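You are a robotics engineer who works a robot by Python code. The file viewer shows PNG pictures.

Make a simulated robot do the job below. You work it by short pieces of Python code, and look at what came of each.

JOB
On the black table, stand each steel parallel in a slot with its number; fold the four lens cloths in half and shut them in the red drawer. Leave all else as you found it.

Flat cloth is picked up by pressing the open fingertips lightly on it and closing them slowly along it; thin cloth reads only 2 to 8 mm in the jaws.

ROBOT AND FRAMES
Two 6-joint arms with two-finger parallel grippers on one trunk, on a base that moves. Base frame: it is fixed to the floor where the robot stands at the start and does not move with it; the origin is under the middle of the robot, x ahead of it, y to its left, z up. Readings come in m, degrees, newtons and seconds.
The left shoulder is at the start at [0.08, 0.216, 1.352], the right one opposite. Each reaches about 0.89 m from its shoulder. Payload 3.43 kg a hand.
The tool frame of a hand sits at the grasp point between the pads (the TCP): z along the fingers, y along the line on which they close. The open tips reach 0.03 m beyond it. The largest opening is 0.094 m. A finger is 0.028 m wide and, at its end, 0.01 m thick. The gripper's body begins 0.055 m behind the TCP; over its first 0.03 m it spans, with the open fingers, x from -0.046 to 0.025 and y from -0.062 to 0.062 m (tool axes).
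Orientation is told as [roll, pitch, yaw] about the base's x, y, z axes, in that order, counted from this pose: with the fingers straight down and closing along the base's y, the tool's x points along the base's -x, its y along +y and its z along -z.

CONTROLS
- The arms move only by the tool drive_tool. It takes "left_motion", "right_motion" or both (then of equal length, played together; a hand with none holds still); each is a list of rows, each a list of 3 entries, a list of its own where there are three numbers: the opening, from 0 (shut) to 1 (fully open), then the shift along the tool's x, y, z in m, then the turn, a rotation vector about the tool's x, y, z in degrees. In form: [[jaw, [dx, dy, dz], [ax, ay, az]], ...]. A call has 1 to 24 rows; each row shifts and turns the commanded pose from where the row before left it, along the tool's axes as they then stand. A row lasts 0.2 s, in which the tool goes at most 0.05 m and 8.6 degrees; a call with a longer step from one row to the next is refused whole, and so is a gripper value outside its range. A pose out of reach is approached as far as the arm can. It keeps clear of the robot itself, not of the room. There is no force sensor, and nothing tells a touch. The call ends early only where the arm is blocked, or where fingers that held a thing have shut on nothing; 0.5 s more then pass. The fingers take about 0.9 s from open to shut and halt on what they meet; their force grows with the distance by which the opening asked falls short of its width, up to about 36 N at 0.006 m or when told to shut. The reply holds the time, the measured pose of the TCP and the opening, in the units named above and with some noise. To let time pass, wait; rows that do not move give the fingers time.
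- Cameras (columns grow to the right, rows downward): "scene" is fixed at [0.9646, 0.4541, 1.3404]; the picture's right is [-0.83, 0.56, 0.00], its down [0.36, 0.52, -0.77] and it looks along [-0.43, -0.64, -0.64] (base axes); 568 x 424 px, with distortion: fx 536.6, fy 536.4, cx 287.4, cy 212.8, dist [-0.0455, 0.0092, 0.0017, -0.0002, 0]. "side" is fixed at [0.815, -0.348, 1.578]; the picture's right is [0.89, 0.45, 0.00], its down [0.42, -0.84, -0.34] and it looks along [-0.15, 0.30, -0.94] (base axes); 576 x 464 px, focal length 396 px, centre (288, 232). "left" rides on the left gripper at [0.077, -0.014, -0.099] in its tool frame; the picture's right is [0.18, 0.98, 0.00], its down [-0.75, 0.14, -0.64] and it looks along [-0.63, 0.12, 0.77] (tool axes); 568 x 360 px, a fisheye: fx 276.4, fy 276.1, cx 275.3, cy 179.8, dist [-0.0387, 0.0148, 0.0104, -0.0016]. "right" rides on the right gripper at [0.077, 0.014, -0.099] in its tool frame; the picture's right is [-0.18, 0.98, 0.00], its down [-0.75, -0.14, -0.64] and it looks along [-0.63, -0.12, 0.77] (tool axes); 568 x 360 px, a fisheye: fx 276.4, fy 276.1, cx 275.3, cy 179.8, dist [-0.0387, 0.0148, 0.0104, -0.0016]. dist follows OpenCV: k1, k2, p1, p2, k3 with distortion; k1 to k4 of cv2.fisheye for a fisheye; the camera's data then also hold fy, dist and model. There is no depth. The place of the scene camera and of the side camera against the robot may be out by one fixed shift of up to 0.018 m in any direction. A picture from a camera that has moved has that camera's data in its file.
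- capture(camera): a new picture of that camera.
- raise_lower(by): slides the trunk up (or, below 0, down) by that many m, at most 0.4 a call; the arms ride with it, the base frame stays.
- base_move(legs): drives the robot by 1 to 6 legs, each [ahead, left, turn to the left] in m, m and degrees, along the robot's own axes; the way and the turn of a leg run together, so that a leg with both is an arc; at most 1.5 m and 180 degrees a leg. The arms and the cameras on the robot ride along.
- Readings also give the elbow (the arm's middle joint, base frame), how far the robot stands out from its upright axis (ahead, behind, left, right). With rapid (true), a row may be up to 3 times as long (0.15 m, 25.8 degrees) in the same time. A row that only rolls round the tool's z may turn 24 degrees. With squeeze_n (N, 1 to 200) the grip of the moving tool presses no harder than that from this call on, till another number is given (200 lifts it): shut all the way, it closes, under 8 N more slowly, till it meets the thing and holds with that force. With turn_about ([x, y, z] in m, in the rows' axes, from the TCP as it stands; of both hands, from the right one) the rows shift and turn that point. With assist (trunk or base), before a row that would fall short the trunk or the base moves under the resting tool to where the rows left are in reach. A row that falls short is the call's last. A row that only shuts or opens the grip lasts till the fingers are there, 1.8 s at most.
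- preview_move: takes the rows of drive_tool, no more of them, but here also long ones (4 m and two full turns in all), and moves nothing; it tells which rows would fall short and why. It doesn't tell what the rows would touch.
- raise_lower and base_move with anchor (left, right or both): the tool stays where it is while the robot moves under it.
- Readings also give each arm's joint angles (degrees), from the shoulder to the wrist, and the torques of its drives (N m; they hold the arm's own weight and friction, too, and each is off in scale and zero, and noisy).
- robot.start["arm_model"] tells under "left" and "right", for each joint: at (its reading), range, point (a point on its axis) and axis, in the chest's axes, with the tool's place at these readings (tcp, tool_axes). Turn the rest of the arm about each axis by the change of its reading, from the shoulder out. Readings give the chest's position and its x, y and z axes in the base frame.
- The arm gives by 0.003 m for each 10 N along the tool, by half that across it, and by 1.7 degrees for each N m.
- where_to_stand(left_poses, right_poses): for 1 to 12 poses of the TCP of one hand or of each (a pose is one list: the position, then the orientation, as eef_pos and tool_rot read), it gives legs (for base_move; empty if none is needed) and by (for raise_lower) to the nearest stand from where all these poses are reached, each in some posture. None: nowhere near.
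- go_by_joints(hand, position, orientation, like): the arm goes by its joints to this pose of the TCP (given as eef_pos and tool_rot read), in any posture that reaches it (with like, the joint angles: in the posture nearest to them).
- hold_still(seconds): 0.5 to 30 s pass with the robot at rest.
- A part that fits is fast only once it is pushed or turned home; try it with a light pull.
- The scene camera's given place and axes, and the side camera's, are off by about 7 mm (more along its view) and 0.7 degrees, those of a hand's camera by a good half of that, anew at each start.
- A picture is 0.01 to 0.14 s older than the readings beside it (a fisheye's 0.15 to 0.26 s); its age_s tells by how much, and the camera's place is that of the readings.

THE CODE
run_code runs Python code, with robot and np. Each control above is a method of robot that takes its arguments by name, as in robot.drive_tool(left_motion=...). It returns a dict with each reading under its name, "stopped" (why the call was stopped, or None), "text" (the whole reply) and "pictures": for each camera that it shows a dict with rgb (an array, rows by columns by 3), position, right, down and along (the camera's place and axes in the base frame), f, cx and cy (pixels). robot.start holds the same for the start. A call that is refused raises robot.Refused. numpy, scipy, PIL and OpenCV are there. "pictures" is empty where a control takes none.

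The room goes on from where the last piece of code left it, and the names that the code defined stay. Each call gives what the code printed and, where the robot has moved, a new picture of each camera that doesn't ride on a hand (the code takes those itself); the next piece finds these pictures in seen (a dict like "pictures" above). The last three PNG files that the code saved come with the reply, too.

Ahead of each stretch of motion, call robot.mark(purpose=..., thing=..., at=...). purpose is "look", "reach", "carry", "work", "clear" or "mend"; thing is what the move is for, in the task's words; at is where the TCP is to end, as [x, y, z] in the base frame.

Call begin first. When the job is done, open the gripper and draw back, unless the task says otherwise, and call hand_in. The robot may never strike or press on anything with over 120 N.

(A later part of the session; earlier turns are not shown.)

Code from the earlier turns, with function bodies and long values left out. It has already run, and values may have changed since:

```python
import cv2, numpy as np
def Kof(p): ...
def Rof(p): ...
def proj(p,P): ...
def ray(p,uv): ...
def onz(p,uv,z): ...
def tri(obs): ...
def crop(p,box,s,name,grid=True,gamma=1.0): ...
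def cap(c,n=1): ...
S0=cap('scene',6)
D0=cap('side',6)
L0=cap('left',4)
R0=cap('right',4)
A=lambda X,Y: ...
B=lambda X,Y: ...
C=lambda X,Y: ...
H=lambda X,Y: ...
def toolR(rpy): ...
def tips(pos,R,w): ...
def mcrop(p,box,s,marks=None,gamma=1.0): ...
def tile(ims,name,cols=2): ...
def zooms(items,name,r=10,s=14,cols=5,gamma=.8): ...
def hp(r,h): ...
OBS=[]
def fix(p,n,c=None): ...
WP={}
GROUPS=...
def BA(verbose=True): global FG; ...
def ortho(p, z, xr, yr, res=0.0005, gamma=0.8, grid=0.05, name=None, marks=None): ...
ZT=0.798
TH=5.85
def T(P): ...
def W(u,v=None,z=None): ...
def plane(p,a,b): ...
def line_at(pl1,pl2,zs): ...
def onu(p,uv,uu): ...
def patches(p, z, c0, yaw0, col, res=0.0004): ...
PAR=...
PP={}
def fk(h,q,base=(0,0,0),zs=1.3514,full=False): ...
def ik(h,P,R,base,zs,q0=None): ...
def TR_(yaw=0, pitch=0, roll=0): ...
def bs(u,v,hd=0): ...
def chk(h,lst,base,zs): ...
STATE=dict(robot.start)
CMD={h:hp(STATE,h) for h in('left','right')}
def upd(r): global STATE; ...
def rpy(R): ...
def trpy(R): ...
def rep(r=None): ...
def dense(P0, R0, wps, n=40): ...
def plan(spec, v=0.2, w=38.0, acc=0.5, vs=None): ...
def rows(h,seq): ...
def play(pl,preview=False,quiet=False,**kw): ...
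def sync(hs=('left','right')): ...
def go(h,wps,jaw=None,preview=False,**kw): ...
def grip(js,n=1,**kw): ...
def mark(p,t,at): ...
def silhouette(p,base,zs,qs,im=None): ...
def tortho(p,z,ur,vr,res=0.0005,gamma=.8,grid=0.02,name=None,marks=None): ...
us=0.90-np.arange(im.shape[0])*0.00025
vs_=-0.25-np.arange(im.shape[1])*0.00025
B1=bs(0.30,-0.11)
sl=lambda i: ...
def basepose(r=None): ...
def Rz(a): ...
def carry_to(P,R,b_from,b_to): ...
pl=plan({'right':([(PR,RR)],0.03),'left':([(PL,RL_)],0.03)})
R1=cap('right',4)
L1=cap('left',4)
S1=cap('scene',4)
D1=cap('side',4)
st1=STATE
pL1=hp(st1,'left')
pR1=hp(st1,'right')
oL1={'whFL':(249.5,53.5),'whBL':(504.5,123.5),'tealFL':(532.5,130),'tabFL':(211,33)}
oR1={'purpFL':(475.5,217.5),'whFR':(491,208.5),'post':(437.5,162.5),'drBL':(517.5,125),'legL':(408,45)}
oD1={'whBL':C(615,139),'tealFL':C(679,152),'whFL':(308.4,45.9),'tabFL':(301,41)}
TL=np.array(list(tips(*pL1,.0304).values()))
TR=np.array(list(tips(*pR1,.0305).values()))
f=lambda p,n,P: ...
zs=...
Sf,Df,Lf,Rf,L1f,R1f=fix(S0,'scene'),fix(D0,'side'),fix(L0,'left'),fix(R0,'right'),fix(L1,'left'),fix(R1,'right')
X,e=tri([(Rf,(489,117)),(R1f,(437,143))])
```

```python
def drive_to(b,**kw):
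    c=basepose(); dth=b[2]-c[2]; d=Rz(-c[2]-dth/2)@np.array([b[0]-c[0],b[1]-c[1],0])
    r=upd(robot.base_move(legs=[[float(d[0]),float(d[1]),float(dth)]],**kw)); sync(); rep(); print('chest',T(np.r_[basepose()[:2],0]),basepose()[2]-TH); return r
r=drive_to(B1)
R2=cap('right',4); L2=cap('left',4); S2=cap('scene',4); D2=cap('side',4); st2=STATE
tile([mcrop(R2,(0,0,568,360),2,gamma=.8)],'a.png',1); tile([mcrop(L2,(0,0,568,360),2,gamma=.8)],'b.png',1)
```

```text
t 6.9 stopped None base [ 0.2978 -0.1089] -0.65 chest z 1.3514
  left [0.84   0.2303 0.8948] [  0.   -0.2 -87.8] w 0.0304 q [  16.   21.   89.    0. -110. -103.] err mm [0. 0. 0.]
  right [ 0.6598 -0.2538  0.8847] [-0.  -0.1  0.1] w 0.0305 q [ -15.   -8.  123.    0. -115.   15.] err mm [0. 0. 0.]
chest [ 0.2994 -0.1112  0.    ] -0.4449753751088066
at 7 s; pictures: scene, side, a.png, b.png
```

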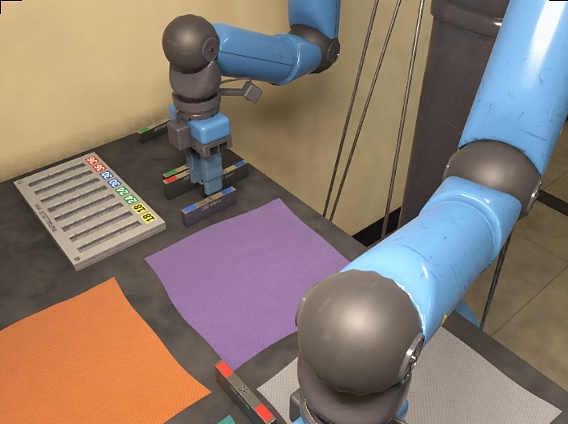

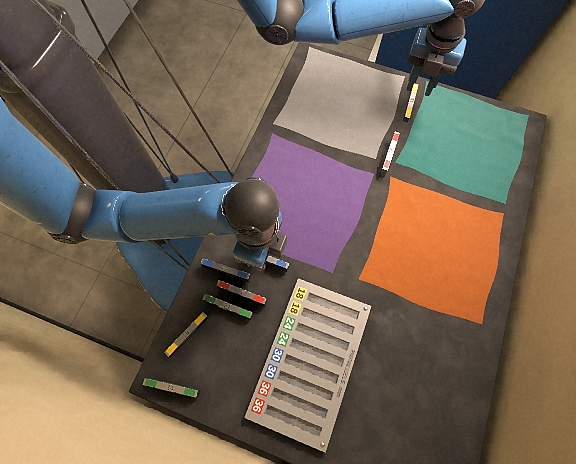

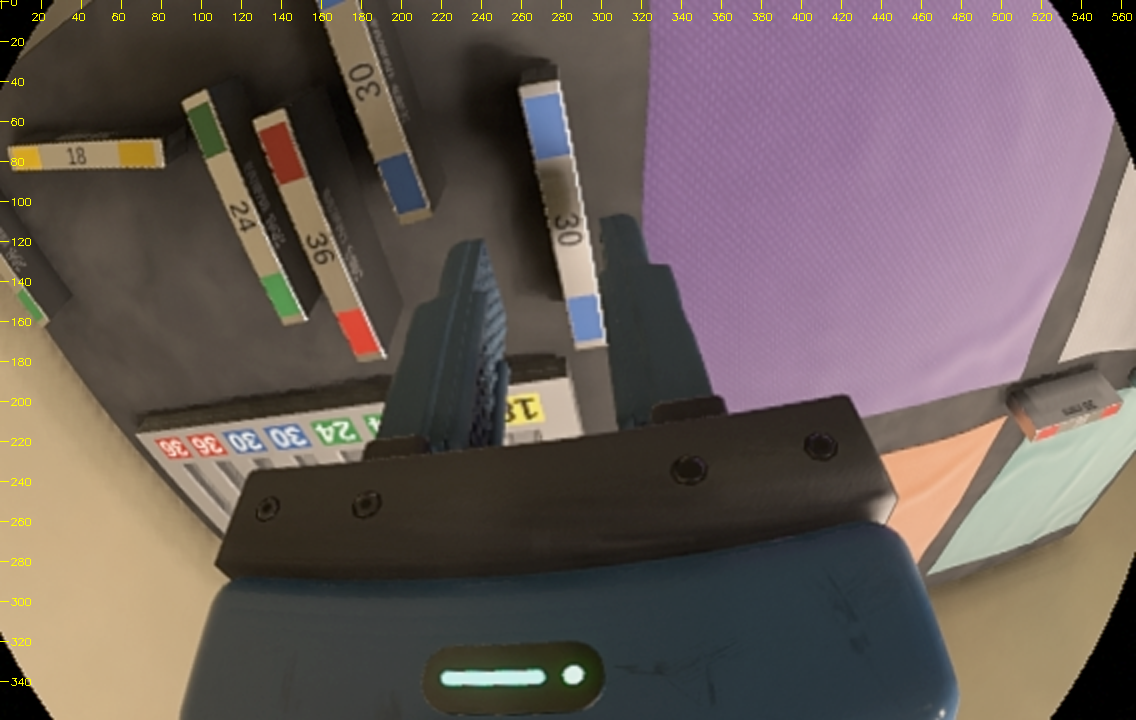

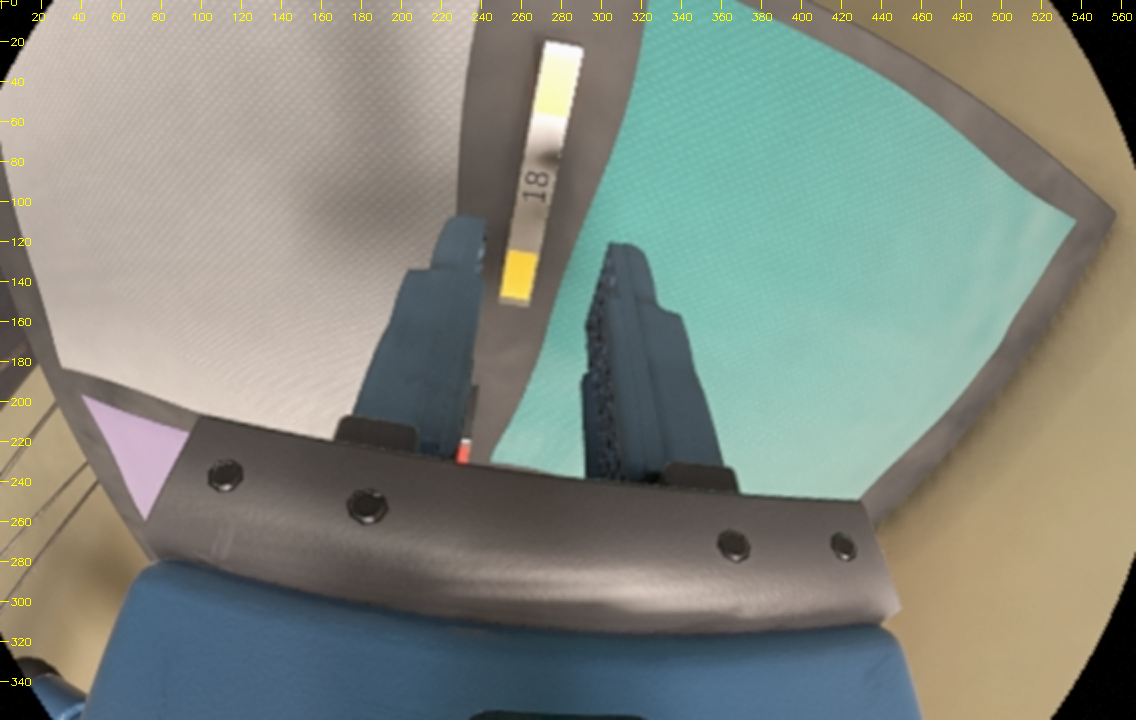

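```python
def patch_pts(p,k,c=None,yw=None,z=None):
    h,col=PAR[k][:2]
    if c is None: c,yw=PP[k]
    c2,y2,L,im=patches(p,ZT+h/1000 if z is None else z,c,yw,col); a=np.array([np.cos(np.radians(y2)),np.sin(np.radians(y2)),0])
    return c2-a*L/2,c2+a*L/2,c2,y2,L,im
ims=[]
for n,p,ks in [('side',D0,list(PAR)),('scene',S0,['b1','b2','r1','g1','y1','r2']),('right',R2,['b1','r1','g1']),('left',L2,['y2']),('left',L1,['y2'])]:
    pf=fix(p,n)
    for k in ks:
        a,b,c,yw,L,im=patch_pts(pf,k)
        if n in('left','right'): print(n,k,(T(c)-T(PP[k][0]))*1000,round(yw-PP[k][1],2),L); ims.append(cv2.resize(im,None,fx=2,fy=2))
        for s_,P in(('a',a),('b',b)): OBS.append((n,p,'w',k+s_,proj(pf,P)[0],.3 if n in('side','scene') and not(n=='side' and k in('r2','y2')) else .6))
tile(ims,'a.png')
oR2={'trayFL':(282,187.5),'trayFR':(66.5,215.7),'orFL':(502.5,207),'whBR':(529,180.5),'tealBR':(462.5,286.5)}
oL2={'whFR':(30,182.7),'purpFL':(39,196),'purpFR':(71.5,260),'tealBL':(537,109.5),'tealFR':(243.5,230)}
pL2=hp(st2,'left'); pR2=hp(st2,'right')
zooms([(k,R2,v) for k,v in oR2.items()]+[(k,L2,v) for k,v in oL2.items()]+[('tealBL',D0,C(987,256)),('tealBR',D0,C(917,521))],'b.png')
TL=np.array(list(tips(*pL2,.0318).values())); TR=np.array(list(tips(*pR2,.0319).values()))
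tile([mcrop(S2,(180,160,235,200),12,f(S2,'scene',TR),.8),mcrop(D2,(395,60,450,100),12,f(D2,'side',TL),.8)],'c.png')
```

```text
right b1 [ 0.6759  1.127  -0.    ] 0.1 0.07281460342961553
right r1 [ 0.7554  0.0958 -0.    ] 0.12 0.07262082548306528
right g1 [ 0.7083 -0.486   0.    ] 0.32 0.07254055307158673
left y2 [-1.806  -1.9624 -0.    ] -0.04 0.07074327939418609
left y2 [-0.0885 -0.8263  0.    ] -0.84 0.07231799207043646
at 7 s; pictures: a.png, b.png, c.png
```

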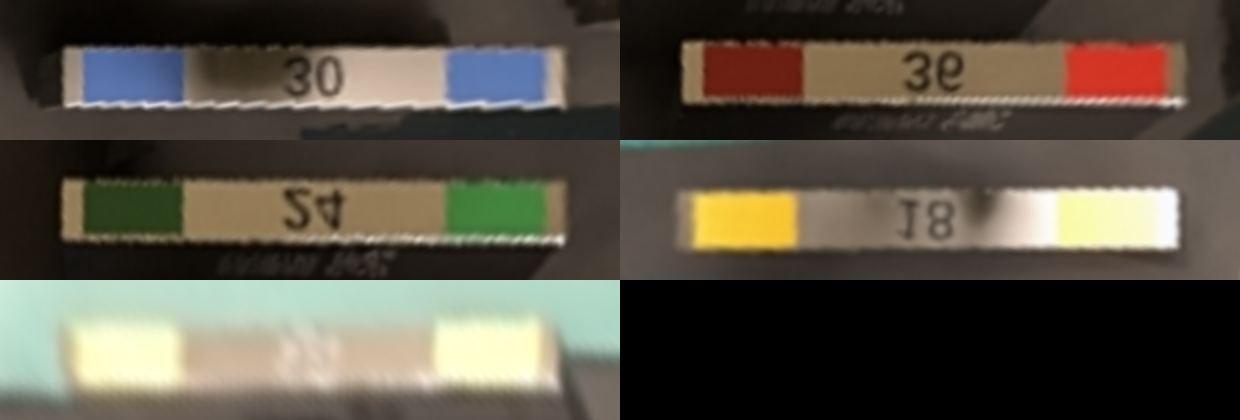

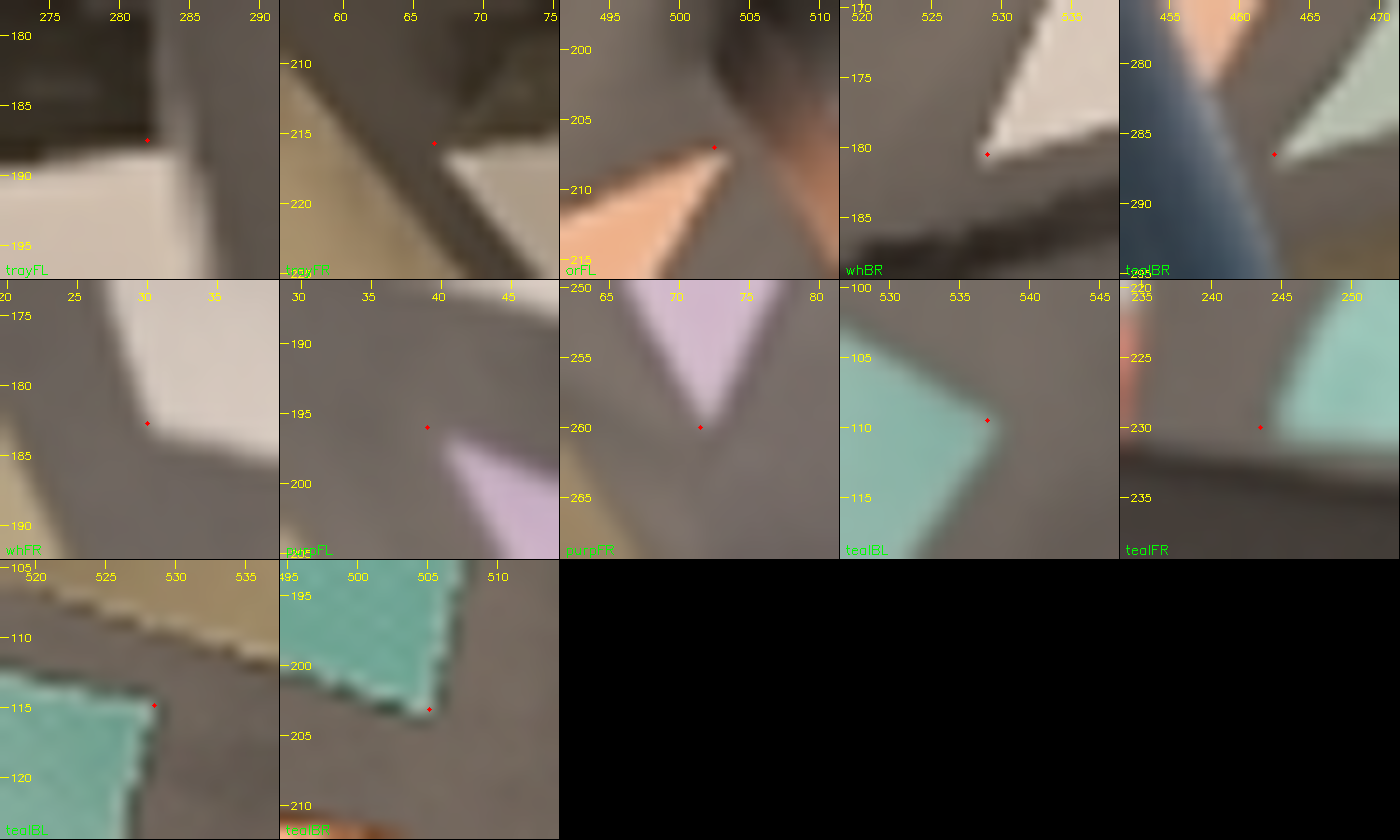

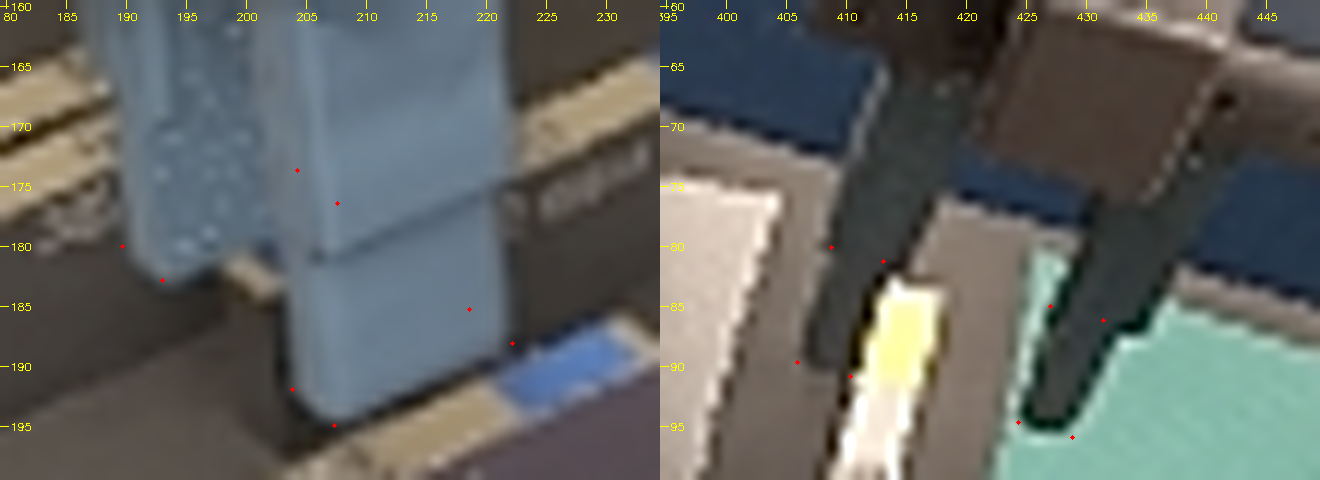

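```python
for k,v in {'trayFL':(283.9,188.2),'trayFR':(66.9,216.5),'orFL':(503.9,207.1),'whBR':(528.3,181.2),'tealBR':(462.3,287.2)}.items(): OBS.append(('right',R2,'w',k,v,.7))
for k,v in {'whFR':(30.2,183.1),'purpFL':(39.7,196.3),'purpFR':(72.2,260.5),'tealBL':(538,109.7)}.items(): OBS.append(('left',L2,'w',k,v,.7))
for k,v in {'tealBL':(528.7,114.8),'tealBR':(505.3,203.7)}.items(): OBS.append(('side',D0,'w',k,v,.4))
OBS.append(('scene',S2,'t',(pR2,-1,-1,.0305),(193.2,183.5),.6)); OBS.append(('scene',S2,'t',(pR2,1,-1,.0305),(203.8,192.2),.8))
OBS.append(('side',D2,'t',(pL2,1,-1,.0304),(424.5,94.8),.6))
GROUPS['cloth']+=['tealBL','tealBR']
for k in PAR: GROUPS[k]=[k+'a',k+'b']
BA(False)
Sf,Df=fix(S0,'scene'),fix(D0,'side')
for k in PAR:
    a,b=WP[k+'a'],WP[k+'b']; d=b-a; print(k,T((a+b)/2),'yaw',round(np.degrees(np.arctan2(d[1],d[0]))-TH,2),'table z',round((a+b)[2]/2-PAR[k][0]/1000,4),'L',round(np.linalg.norm(d),4))
for k in GROUPS['tray']+['whFR']: print(k,T(WP[k]))
```

```text
code6:54: RuntimeWarning: invalid value encountered in sqrt
  cov=np.linalg.inv(s.jac.T@s.jac); sd=np.sqrt(np.diag(cov))
scene [  6.2425 -11.4182 -21.4351] [-0.2993  0.1027  0.2107]
side [  2.4934   8.87   -10.8671] [-0.1408 -0.2372  0.2514]
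left [3.6004 0.324  3.9019] [ 0.1288 -0.1602  0.6946]
right [-0.3096  1.8732 -5.4802] [ 0.0972 -0.3194 -0.1313]
FG [0.0135 0.0007 0.0301] cost 122.24649950562105
res left (-1, 1, 0.094) [-0.6643  1.0243]
res left (1, 1, 0.094) [-1.0622  0.3809]
res left (1, -1, 0.094) [-1.5686  0.2524]
res left (-1, 1, 0.0304) [ 1.7314 -0.1801]
res left (1, 1, 0.0304) [ 1.1593 -1.1106]
res left y2b [-0.899   1.3702]
res left purpFR [10.3502 20.8652]
b1 [ 0.6612 -0.2479  0.8291] yaw 0.42 table z 0.7991 L 0.072
b2 [ 0.5982 -0.2977  0.8293] yaw 2.64 table z 0.7993 L 0.0722
r1 [ 0.6468 -0.3294  0.8353] yaw -0.05 table z 0.7993 L 0.0719
g1 [ 0.6308 -0.362   0.8235] yaw 0.0 table z 0.7995 L 0.0719
y1 [ 0.5785 -0.4375  0.8173] yaw 69.43 table z 0.7993 L 0.072
g2 [ 0.594  -0.5324  0.8182] yaw 8.89 table z 0.7942 L 0.0724
r2 [0.8279 0.0752 0.8351] yaw 90.7 table z 0.7991 L 0.0721
y2 [0.836  0.2348 0.8178] yaw 92.85 table z 0.7998 L 0.0706
trayFL [ 0.7373 -0.2597  0.8141]
trayBL [ 0.8895 -0.2598  0.8143]
trayFR [ 0.7374 -0.5296  0.8143]
trayBR [ 0.8905 -0.5306  0.8143]
whFR [0.5509 0.0668 0.8004]
at 7 s; pictures: none, as the robot has not moved
```

```python
OBS=[o for o in OBS if not(o[1] is L2 and o[2]=='w' and o[3]=='purpFR') and not(o[2]=='w' and o[3] in('g2a','g2b'))]
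GROUPS.pop('g2'); BA(False)
Sf,Df=fix(S0,'scene'),fix(D0,'side')
ZT=float(np.mean([(WP[k+'a']+WP[k+'b'])[2]/2-PAR[k][0]/1000 for k in PAR if k!='g2'])); ZTRAY=float(np.mean([WP[k][2] for k in GROUPS['tray']])); print(ZT,ZTRAY,WP['whFR'][2])
for k in PAR:
    if k=='g2':
        a,b,c,yw,L,im=patch_pts(Df,k)
    else:
        a,b=WP[k+'a'],WP[k+'b']; d=b-a; c=(a+b)/2; yw=np.degrees(np.arctan2(d[1],d[0]))
    PP[k]=(c,yw); print(k,T(c),round(yw-TH,2))
im=tortho(Df,ZTRAY,(0.73,0.90),(-0.54,-0.25),0.00025,gamma=1,grid=None).astype(float).mean(2)
g=im[(us>0.78)&(us<0.865)].mean(0); dg=np.gradient(g); SL=[]
for i in range(8):
    c=-0.2875-0.031*i; m1=(vs_>c+0.004)&(vs_<c+0.012); m2=(vs_<c-0.004)&(vs_>c-0.012)
    a=vs_[m1][np.argmin(dg[m1])]; b=vs_[m2][np.argmax(dg[m2])]
    gu=im[:,(vs_>c-0.004)&(vs_<c+0.005)].mean(1); du=np.gradient(gu)
    n1=(us>0.868)&(us<0.88); n2=(us>0.766)&(us<0.777)
    SL.append(((us[n1][np.argmin(du[n1])]+us[n2][np.argmax(du[n2])])/2,(a+b)/2))
SL=np.array(SL); print(SL.T, 'tray mid v',np.mean([T(WP[k])[1] for k in GROUPS['tray']]),SL[:,1].mean())
```

```text
scene [  6.3414 -11.5036 -21.3689] [-0.2939  0.1118  0.2104]
side [  2.7646   9.1989 -10.724 ] [-0.1567 -0.2161  0.2496]
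left [3.6977 0.5342 4.0259] [ 0.045  -0.1066  0.6619]
right [-0.2942  1.8736 -5.4484] [ 0.0935 -0.3105 -0.1168]
FG [0.0135 0.0007 0.0301] cost 39.15842671501839
res left (-1, 1, 0.094) [-0.6551  1.0451]
res left (1, -1, 0.094) [-1.4328  0.2346]
res left (-1, 1, 0.0304) [ 1.7531 -0.2009]
res left (1, 1, 0.0304) [ 1.1915 -1.1694]
res left y2b [-0.8012  1.2134]
0.7992667293133392 0.8141834943851863 0.8002655789164196
b1 [ 0.6612 -0.248   0.8291] 0.42
b2 [ 0.5982 -0.2977  0.8293] 2.64
r1 [ 0.6468 -0.3294  0.8352] -0.04
g1 [ 0.6308 -0.362   0.8235] 0.01
y1 [ 0.5786 -0.4376  0.8173] 69.44
g2 [ 0.5953 -0.5318  0.8233] 8.89
r2 [0.8278 0.0751 0.835 ] 90.7
y2 [0.836  0.2347 0.8176] 92.78
[[ 0.8199  0.8199  0.8197  0.8203  0.8203  0.8196  0.82    0.82  ]
 [-0.2869 -0.3179 -0.3488 -0.3792 -0.4103 -0.4413 -0.472  -0.5029]] tray mid v -0.39500424470378137 -0.394890625
at 7 s; pictures: none, as the robot has not moved
```

```python
sl=lambda i:(0.8200,-0.2869-0.03086*(i-1))
ZF=ZTRAY-0.008
GH={18:0.0105,24:0.012,30:0.016,36:0.021}   # finger tips above the parallel's foot
def gz(k): return ZT+GH[PAR[k][0]]+0.030
def gpose(k,flip=0): 
    c,yw=PP[k]; return np.r_[c[:2],gz(k)],TR_(yw-TH+flip)
def spose(k,i,dz=0.): return W(*sl(i),gz(k)-ZT+ZF+dz),TR_(0)
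up=lambda P,dz:np.array(P)+[0,0,dz]
atz=lambda P,z:np.r_[P[:2],z]
P,R=gpose('b1')
mark('reach','steel parallel 30',P)
go('right',[(up(P,.022),R,.01),(P,R)],0.026,v=.12)
grip({'right':0})
Ps,Rs=spose('b1',6,0.014)
wps=[(atz(P,.876),R,.02),(W(0.77,-0.30,.882),Rs,.06),(up(Ps,.01),Rs,.015),(Ps,Rs)]
go('right',wps,0,preview=True)
Rg=cap('right',3); Sg=cap('scene',3)
tile([mcrop(Rg,(180,0,380,240),4,gamma=.8),mcrop(Sg,(160,160,260,250),8,gamma=.8)],'a.png')
print(T(patch_pts(fix(Rg,'right'),'b1')[2]))
```

```text
t 7.8 stopped None base [ 0.2978 -0.1089] -0.65 chest z 1.3514
  left [0.8404 0.2299 0.8946] [  0.   -0.2 -87.8] w 0.0304 q [  16.   21.   89.    0. -110. -103.] err mm [ 0.4 -0.3 -0.2]
  right [ 0.6617 -0.2482  0.8447] [-0.1  0.   0.6] w 0.0265 q [ -16.   -9.  117.   -0. -108.   15.] err mm [ 0.6 -0.2 -0.6]
t 8.8 stopped None base [ 0.2978 -0.1089] -0.65 chest z 1.3514
  left [0.8404 0.23   0.8946] [  0.   -0.2 -87.8] w 0.0304 q [  16.   21.   89.    0. -110. -103.] err mm [ 0.4 -0.2 -0.2]
  right [ 0.6618 -0.2481  0.845 ] [-0.  -0.1  0.6] w 0.0116 q [ -16.   -9.  117.   -0. -108.   15.] err mm [ 0.6 -0.1 -0.3]
9 rows: every row is in reach
[ 0.6607 -0.2504  0.8293]
at 9 s; pictures: scene, side, a.png
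```

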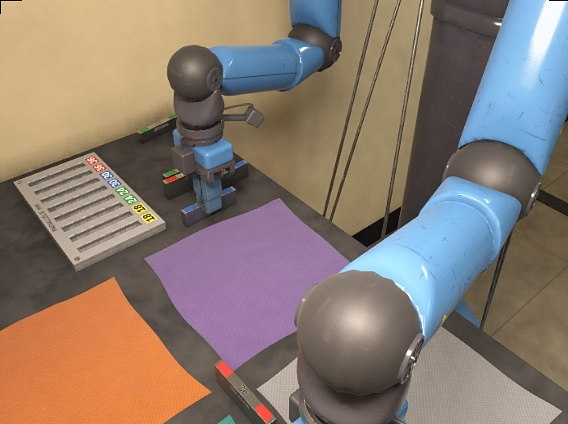

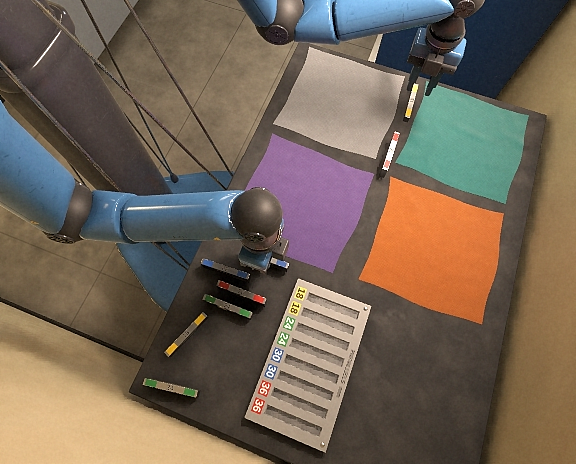

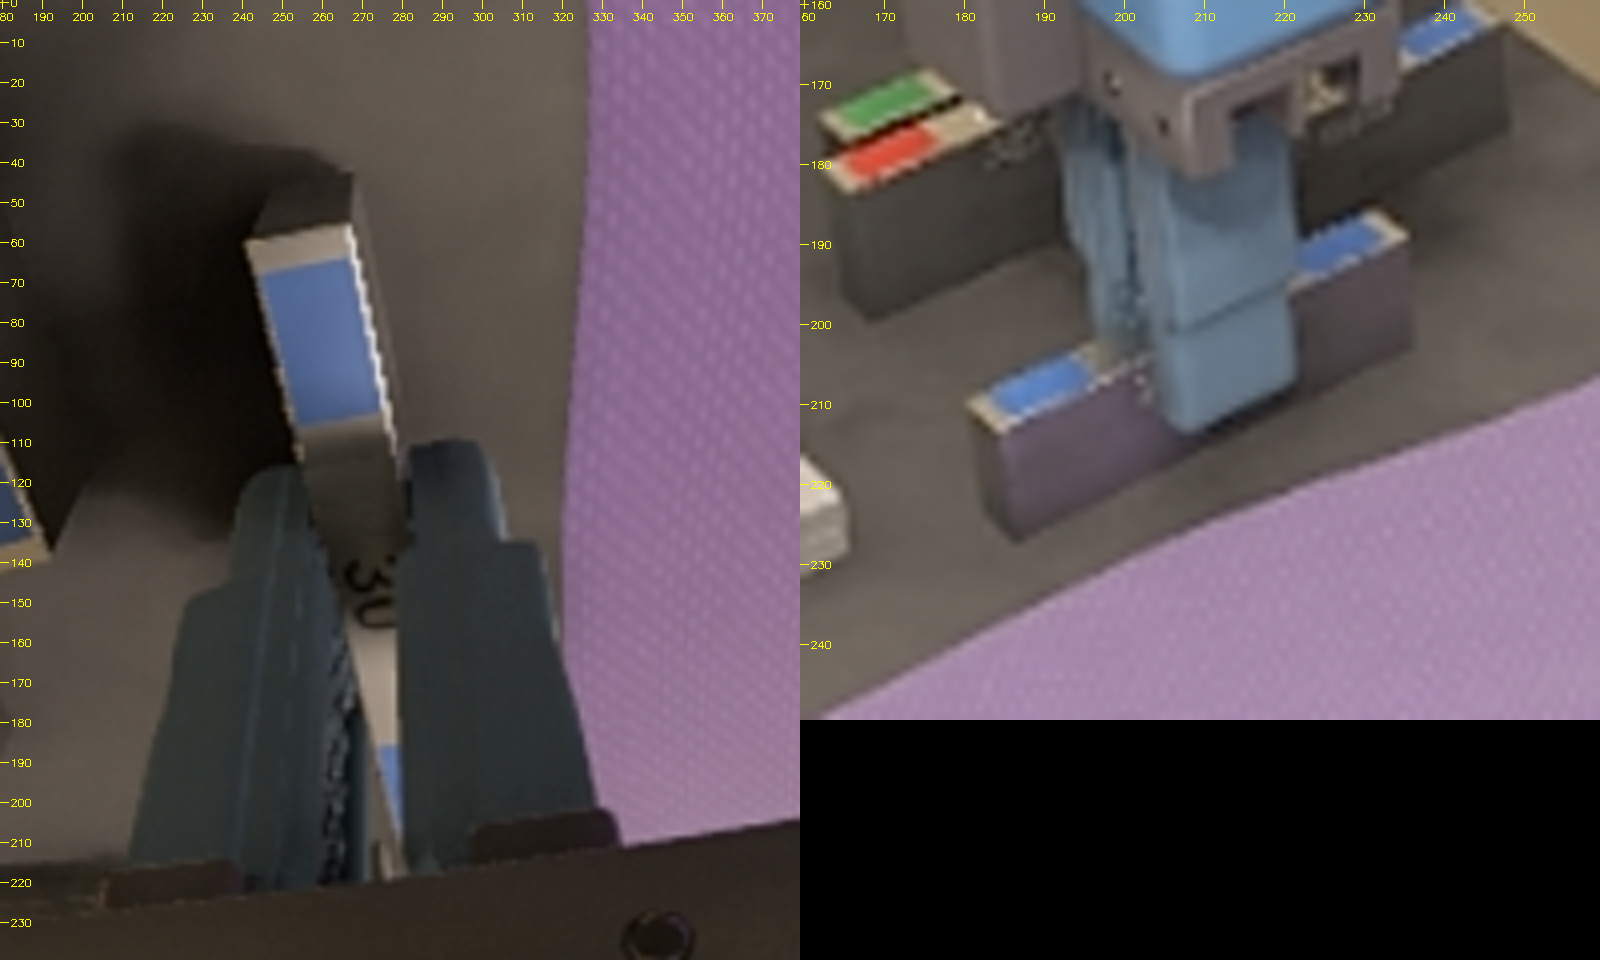

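```python
def box(c,yaw,h,L=.1,Wd=.012):
    a=Rz(yaw)[:,0]; b=Rz(yaw)[:,1]
    top=[c+sx*a*L/2+sy*b*Wd/2 for sx,sy in((-1,-1),(-1,1),(1,1),(1,-1))]
    return np.array(top),np.array(top)-[0,0,h]
def slotrect(i,z=None,L=.104,Wd=.016): return box(W(*sl(i),ZTRAY if z is None else z),TH,0,L,Wd)[0]
def overlay(p,bx,s,polys,gamma=.8):
    im=mcrop(p,bx,s,gamma=gamma)
    for poly,col in polys:
        pts=np.concatenate([np.linspace(poly[i],poly[(i+1)%len(poly)],10) for i in range(len(poly))])
        q=(proj(p,pts)-bx[:2]+.5)*s
        cv2.polylines(im,[np.round(q*16).astype(np.int32)],True,col,1,cv2.LINE_AA,4)
    return im
def heldview(h,k,i,name='a.png',offs=0.):
    P,R=hp(STATE,h); hh=PAR[k][0]/1000
    c=P+R@np.array([offs,0,0.03+GH[PAR[k][0]]-hh]); yaw=rpy(R)[2]
    t,b=box(c,yaw,hh); Hc=fix(cap(h,3),h); Sc=fix(cap('scene',4),'scene')
    polys=[(t,(255,0,0)),(b,(255,0,255)),(slotrect(i),(0,255,0))]
    u,v=proj(Sc,W(*sl(i),.825))[0].astype(int); x0=max(0,u-48)
    tile([overlay(Hc,(200,10,340,170),6,polys),overlay(Sc,(x0,v-50,x0+96,v+46),10,polys,1.)],name)
    return Hc,Sc
mark('carry','steel parallel 30',spose('b1',6)[0])
go('right',wps,0)
Hc,Sc=heldview('right','b1',6)
```

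```text
t 11.1 stopped None base [ 0.2978 -0.1089] -0.65 chest z 1.3514
  left [0.8405 0.23   0.8945] [ -0.1  -0.2 -87.8] w 0.0304 q [  16.   21.   89.    0. -110. -103.] err mm [ 0.5 -0.2 -0.3]
  right [ 0.8203 -0.4416  0.8659] [-0.  -0.1  0.2] w 0.0115 q [  14.   17.   90.    0. -107.  -15.] err mm [ 0.3 -0.4 -0.3]
at 11 s; pictures: scene, side, a.png
```

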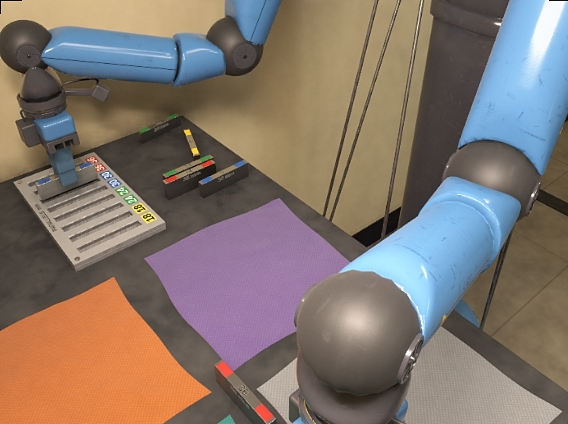

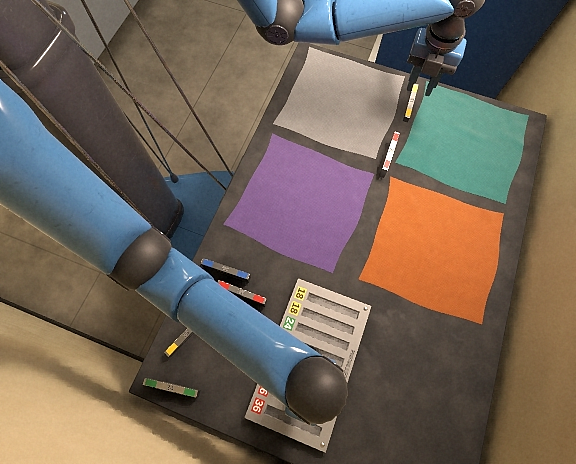

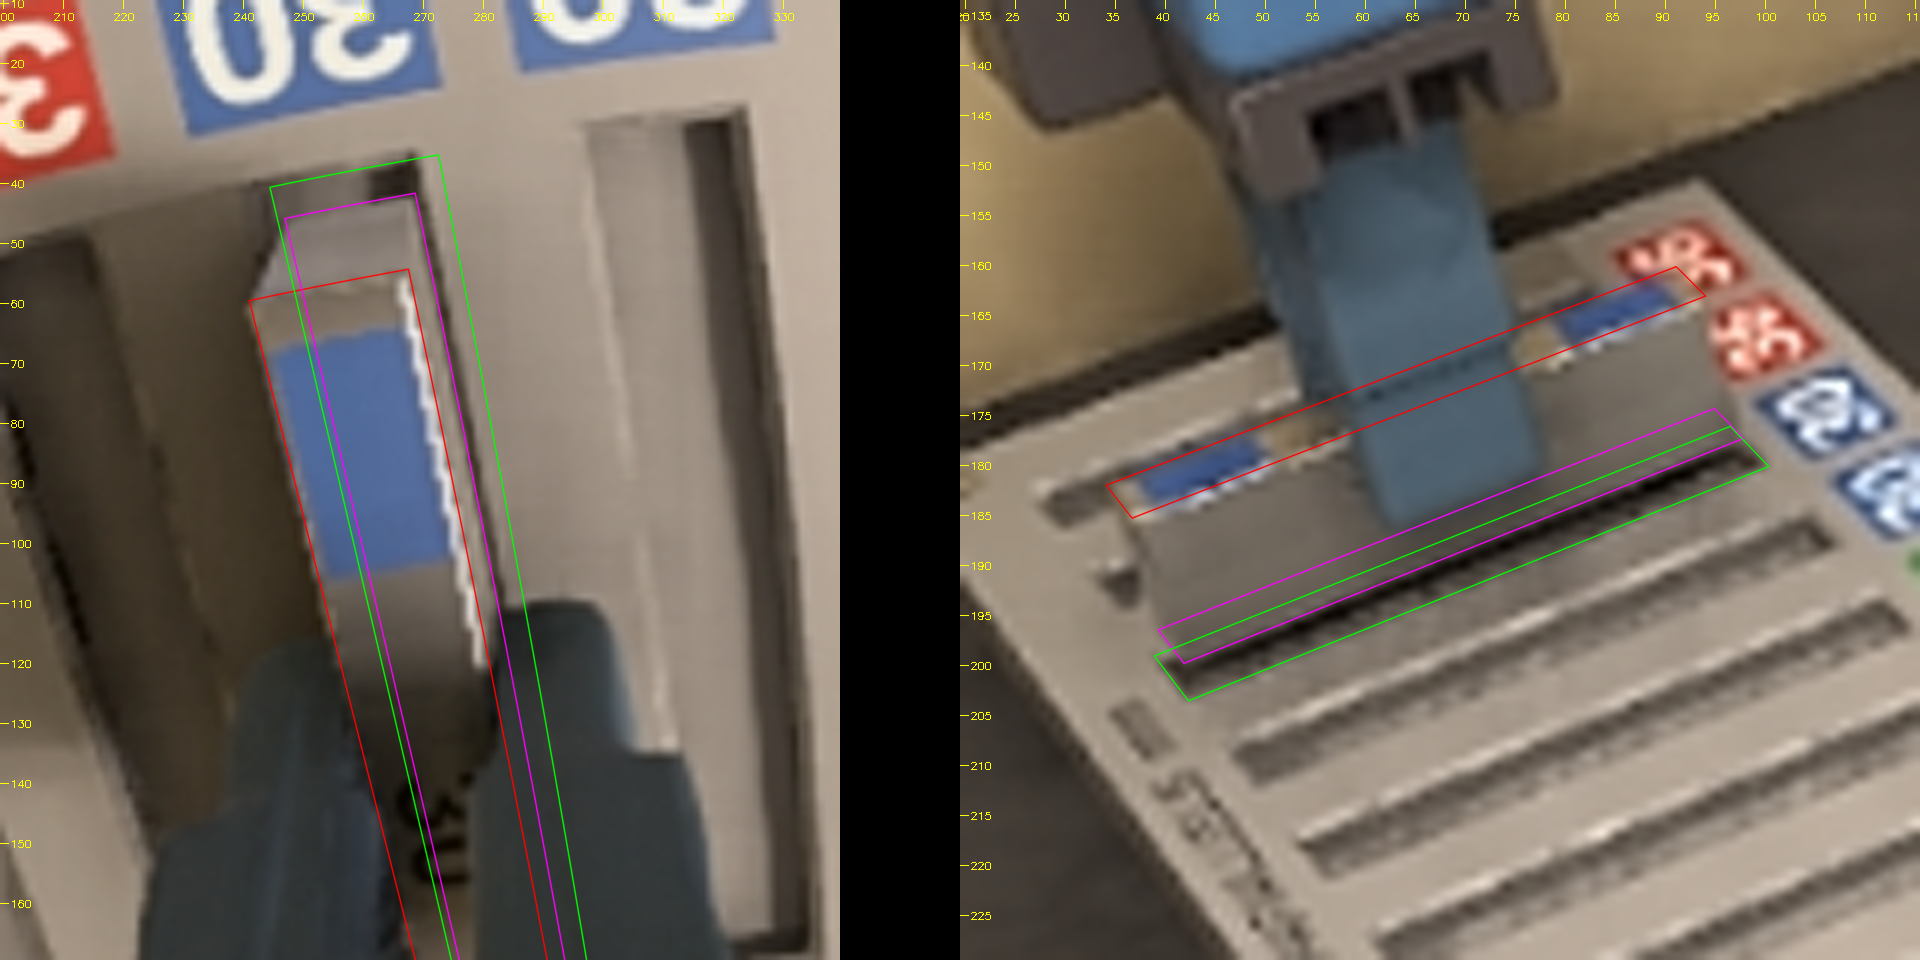

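```python
def slotview(Hc,i,name=None):
    u,v=sl(i)
    return tortho(Hc,ZTRAY,(0.735,0.885),(v-0.06,v+0.09),0.000125,grid=0.01,name=name,marks=[T(slotrect(j)) for j in range(1,9)])
slotview(Hc,6,'a.png')
print(T(Hc['position']))
```

```text
[ 0.7413 -0.4277  0.9709]
at 11 s; pictures: a.png
```

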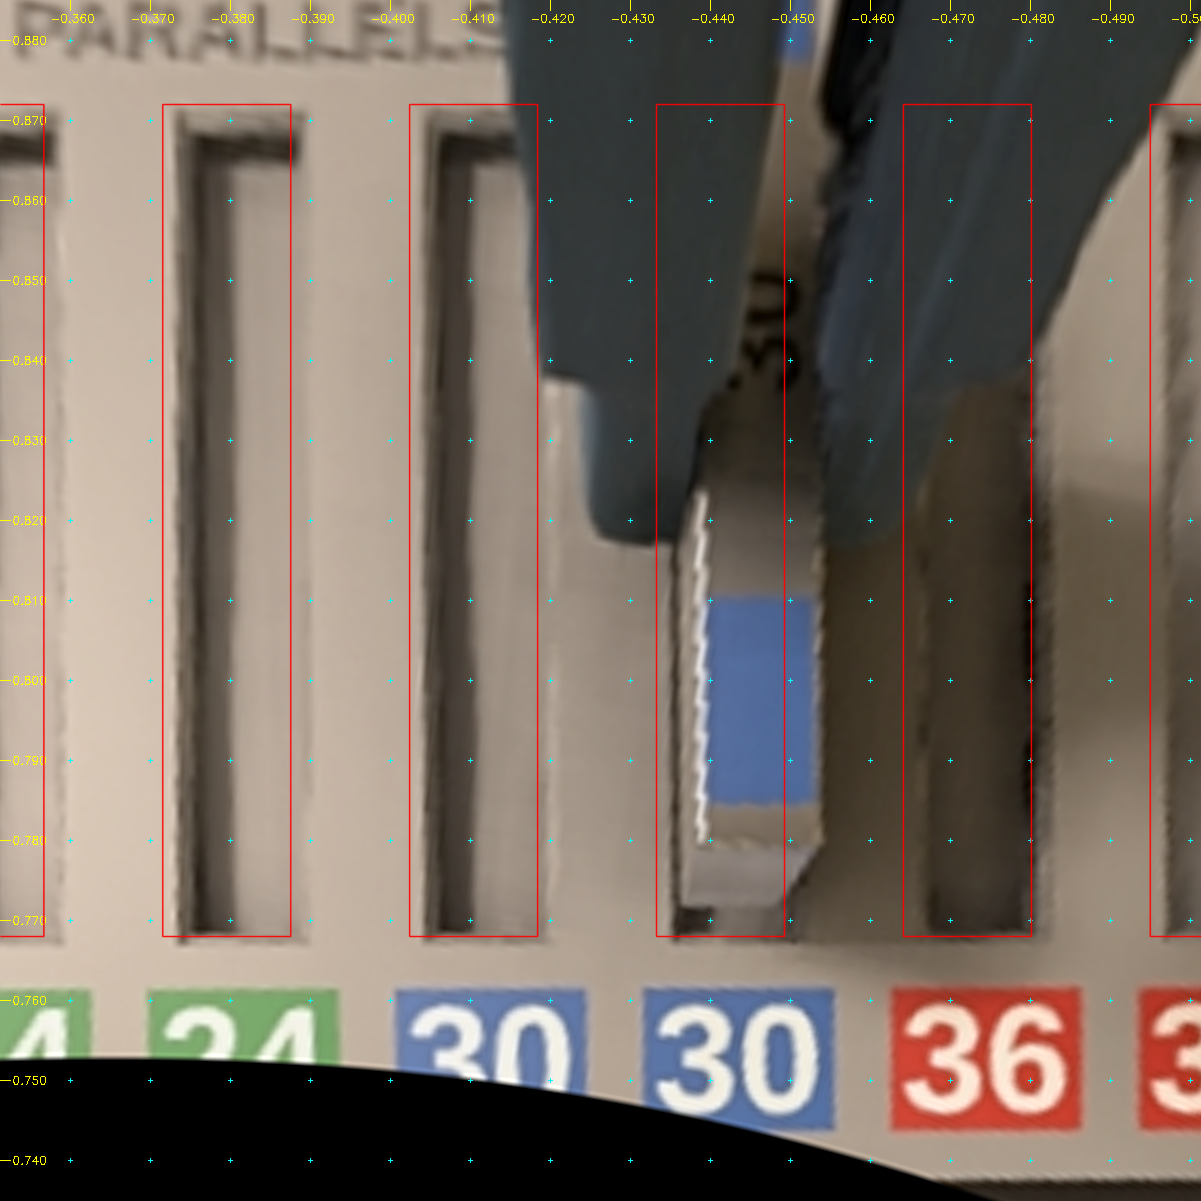

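```python
ZF=ZTRAY-0.0072
SC={'right':np.array([-0.0003,-0.0019,0]),'left':np.zeros(3)}
def spose(k,i,dz=0.,h='right'): return W(*sl(i),gz(k)-ZT+ZF+dz)+W(SC[h]),TR_(0)
Ps,Rs=spose('b1',6)
tq0=np.array(STATE['right_joint torques'])
go('right',[(up(Ps,.009),Rs,.002),(Ps,Rs)],0,v=.04)
print(tq0,STATE['right_joint torques'])
Hc,Sc=heldview('right','b1',6)
```

```text
t 11.7 stopped None base [ 0.2978 -0.1089] -0.65 chest z 1.3514
  left [0.8407 0.2299 0.8946] [ -0.1  -0.2 -87.8] w 0.0304 q [  16.   21.   89.    0. -110. -103.] err mm [ 0.7 -0.4 -0.2]
  right [ 0.8206 -0.4435  0.8532] [-0.  -0.1  0.2] w 0.0115 q [  14.   17.   88.    0. -104.  -15.] err mm [ 0.9 -0.4  0.2]
[-0.16 20.69 -0.01  8.08 -0.13  0.07  0.02] [-0.45, 19.78, -0.07, 7.34, -0.13, -0.05, 0.07]
at 12 s; pictures: scene, side, a.png
```

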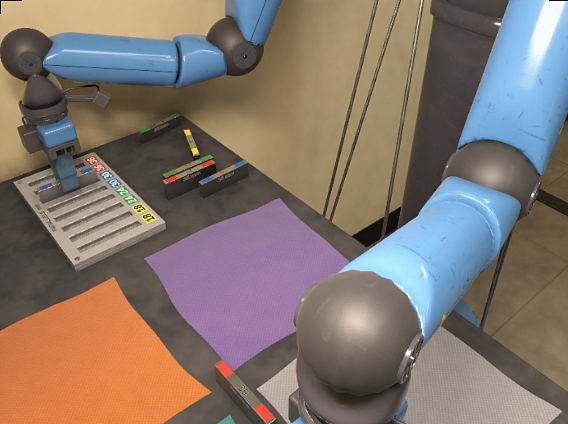

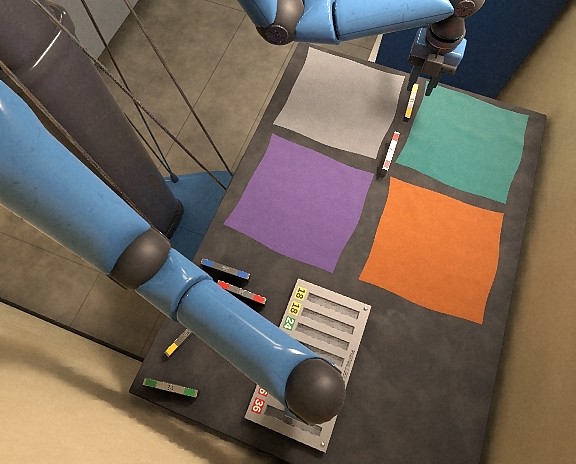

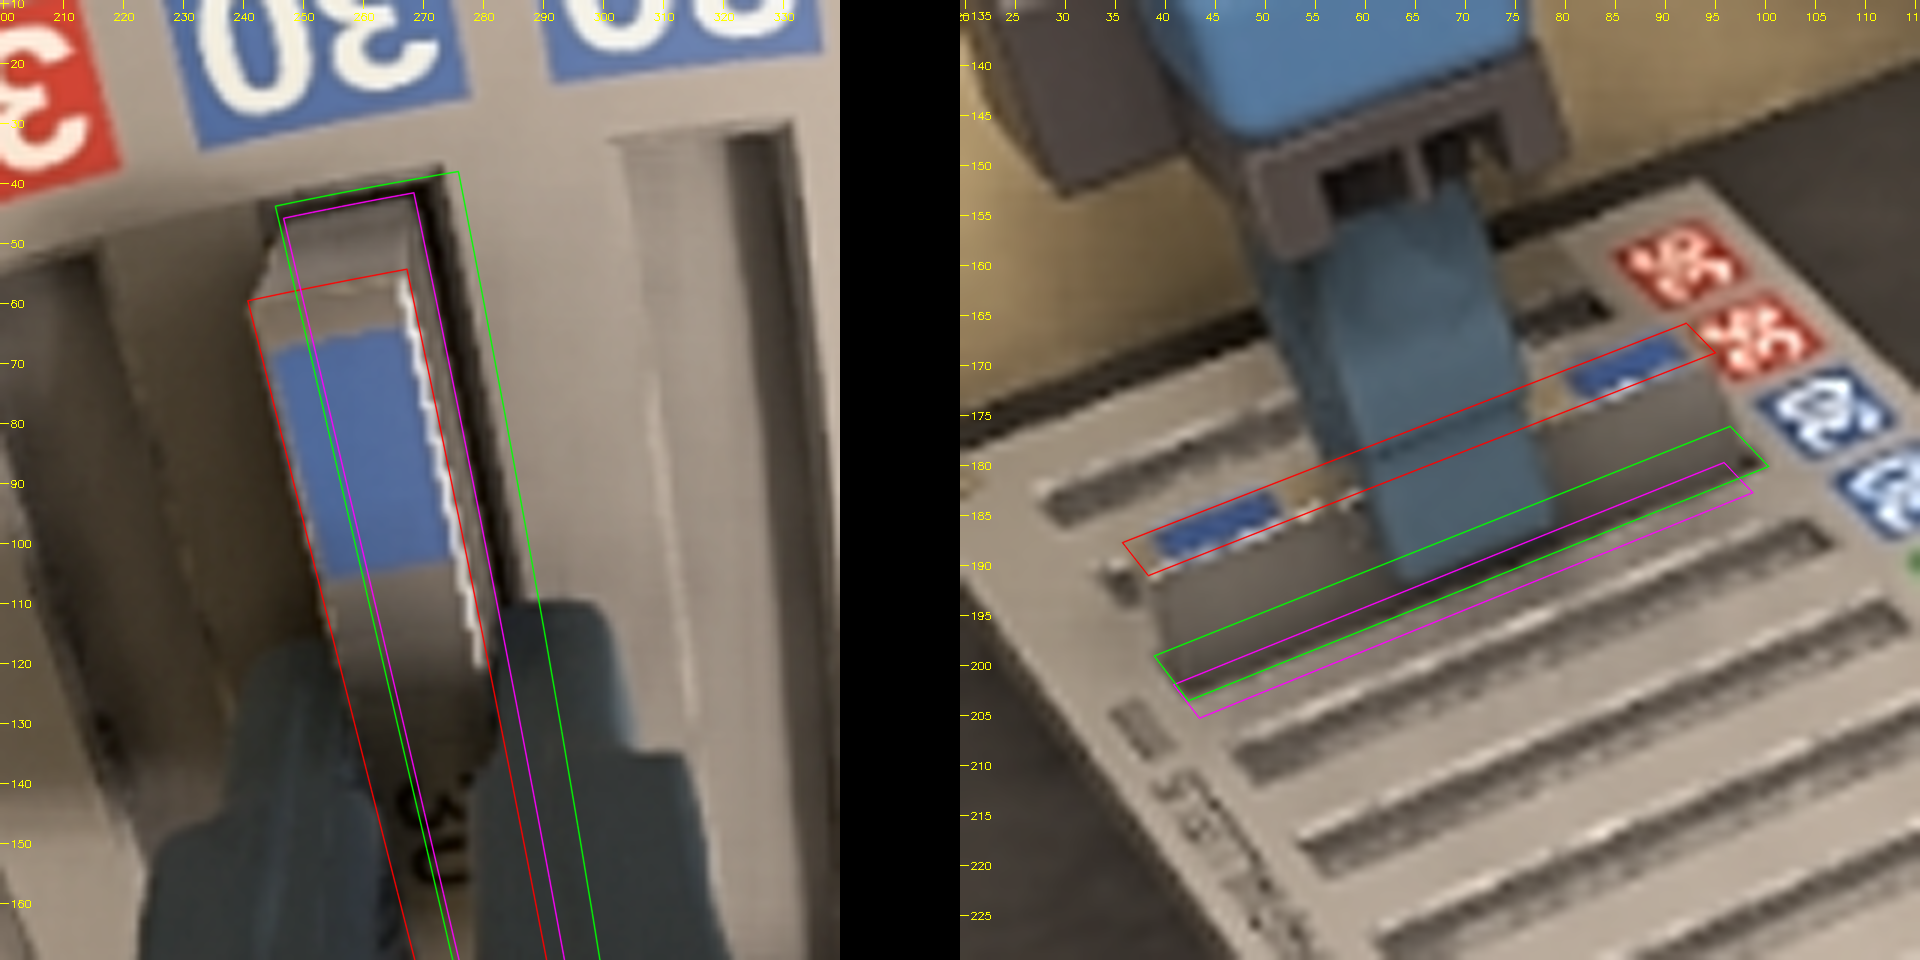

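```python
def held_off(h,k,Hc=None):
    Hc=Hc or fix(cap(h,3),h); P,R=hp(STATE,h); hh=PAR[k][0]/1000
    c=P+R@np.array([0,0,0.03+GH[PAR[k][0]]-hh]); yaw=rpy(R)[2]
    a,b,*_=patch_pts(Hc,k,c,yaw,c[2]); o=R.T@(a-P)
    return np.array([o[0]-0.036,o[1]])
print('b1 held offset (tool x,y) mm',held_off('right','b1',Hc)*1000)
SC['right']=np.array([-0.0006,-0.0019,0])
def next_pick(h,k,thing,opening,via=(),flip=0,dP=(0,0,0),zc=.882,rel=0.018):
    P,R=gpose(k,flip); P=P+W(dP); P0,R0_=CMD[h]
    mark('clear',LAST,atz(P0,zc)); grip({h:rel},quiet=True)
    mark('reach',thing,P)
    wps=[(atz(P0,zc),R0_,.008)]+list(via)+[(atz(P,zc-.002),R,.012),(P,R)]
    go(h,wps,[rel]+[opening]*(len(wps)-1),vs=[.1]+[None]*(len(wps)-2)+[.07])
    return P,R
LAST='steel parallel 30'
P,R=next_pick('right','r1','steel parallel 36',0.021)
Hc=fix(cap('right',3),'right'); Sc=fix(cap('scene',4),'scene')
tile([mcrop(Hc,(180,0,380,240),4,gamma=.7),mcrop(Sc,(20,140,260,240),4,gamma=.8)],'a.png')
print(held_off('right','r1',Hc)*1000)
```

```text
b1 held offset (tool x,y) mm [-0.3185 -0.1046]
t 14.9 stopped None base [ 0.2978 -0.1089] -0.65 chest z 1.3514
  left [0.8404 0.23   0.8947] [  0.   -0.2 -87.8] w 0.0304 q [  16.   21.   89.    0. -110. -103.] err mm [ 0.4 -0.2 -0.1]
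  right [ 0.6471 -0.3295  0.8501] [0.  0.  0.2] w 0.0205 q [  -0.  -13.  121.   -0. -108.   -0.] err mm [ 0.3 -0.  -0.2]
[ 1.1765 -0.2708]
at 15 s; pictures: scene, side, a.png
```

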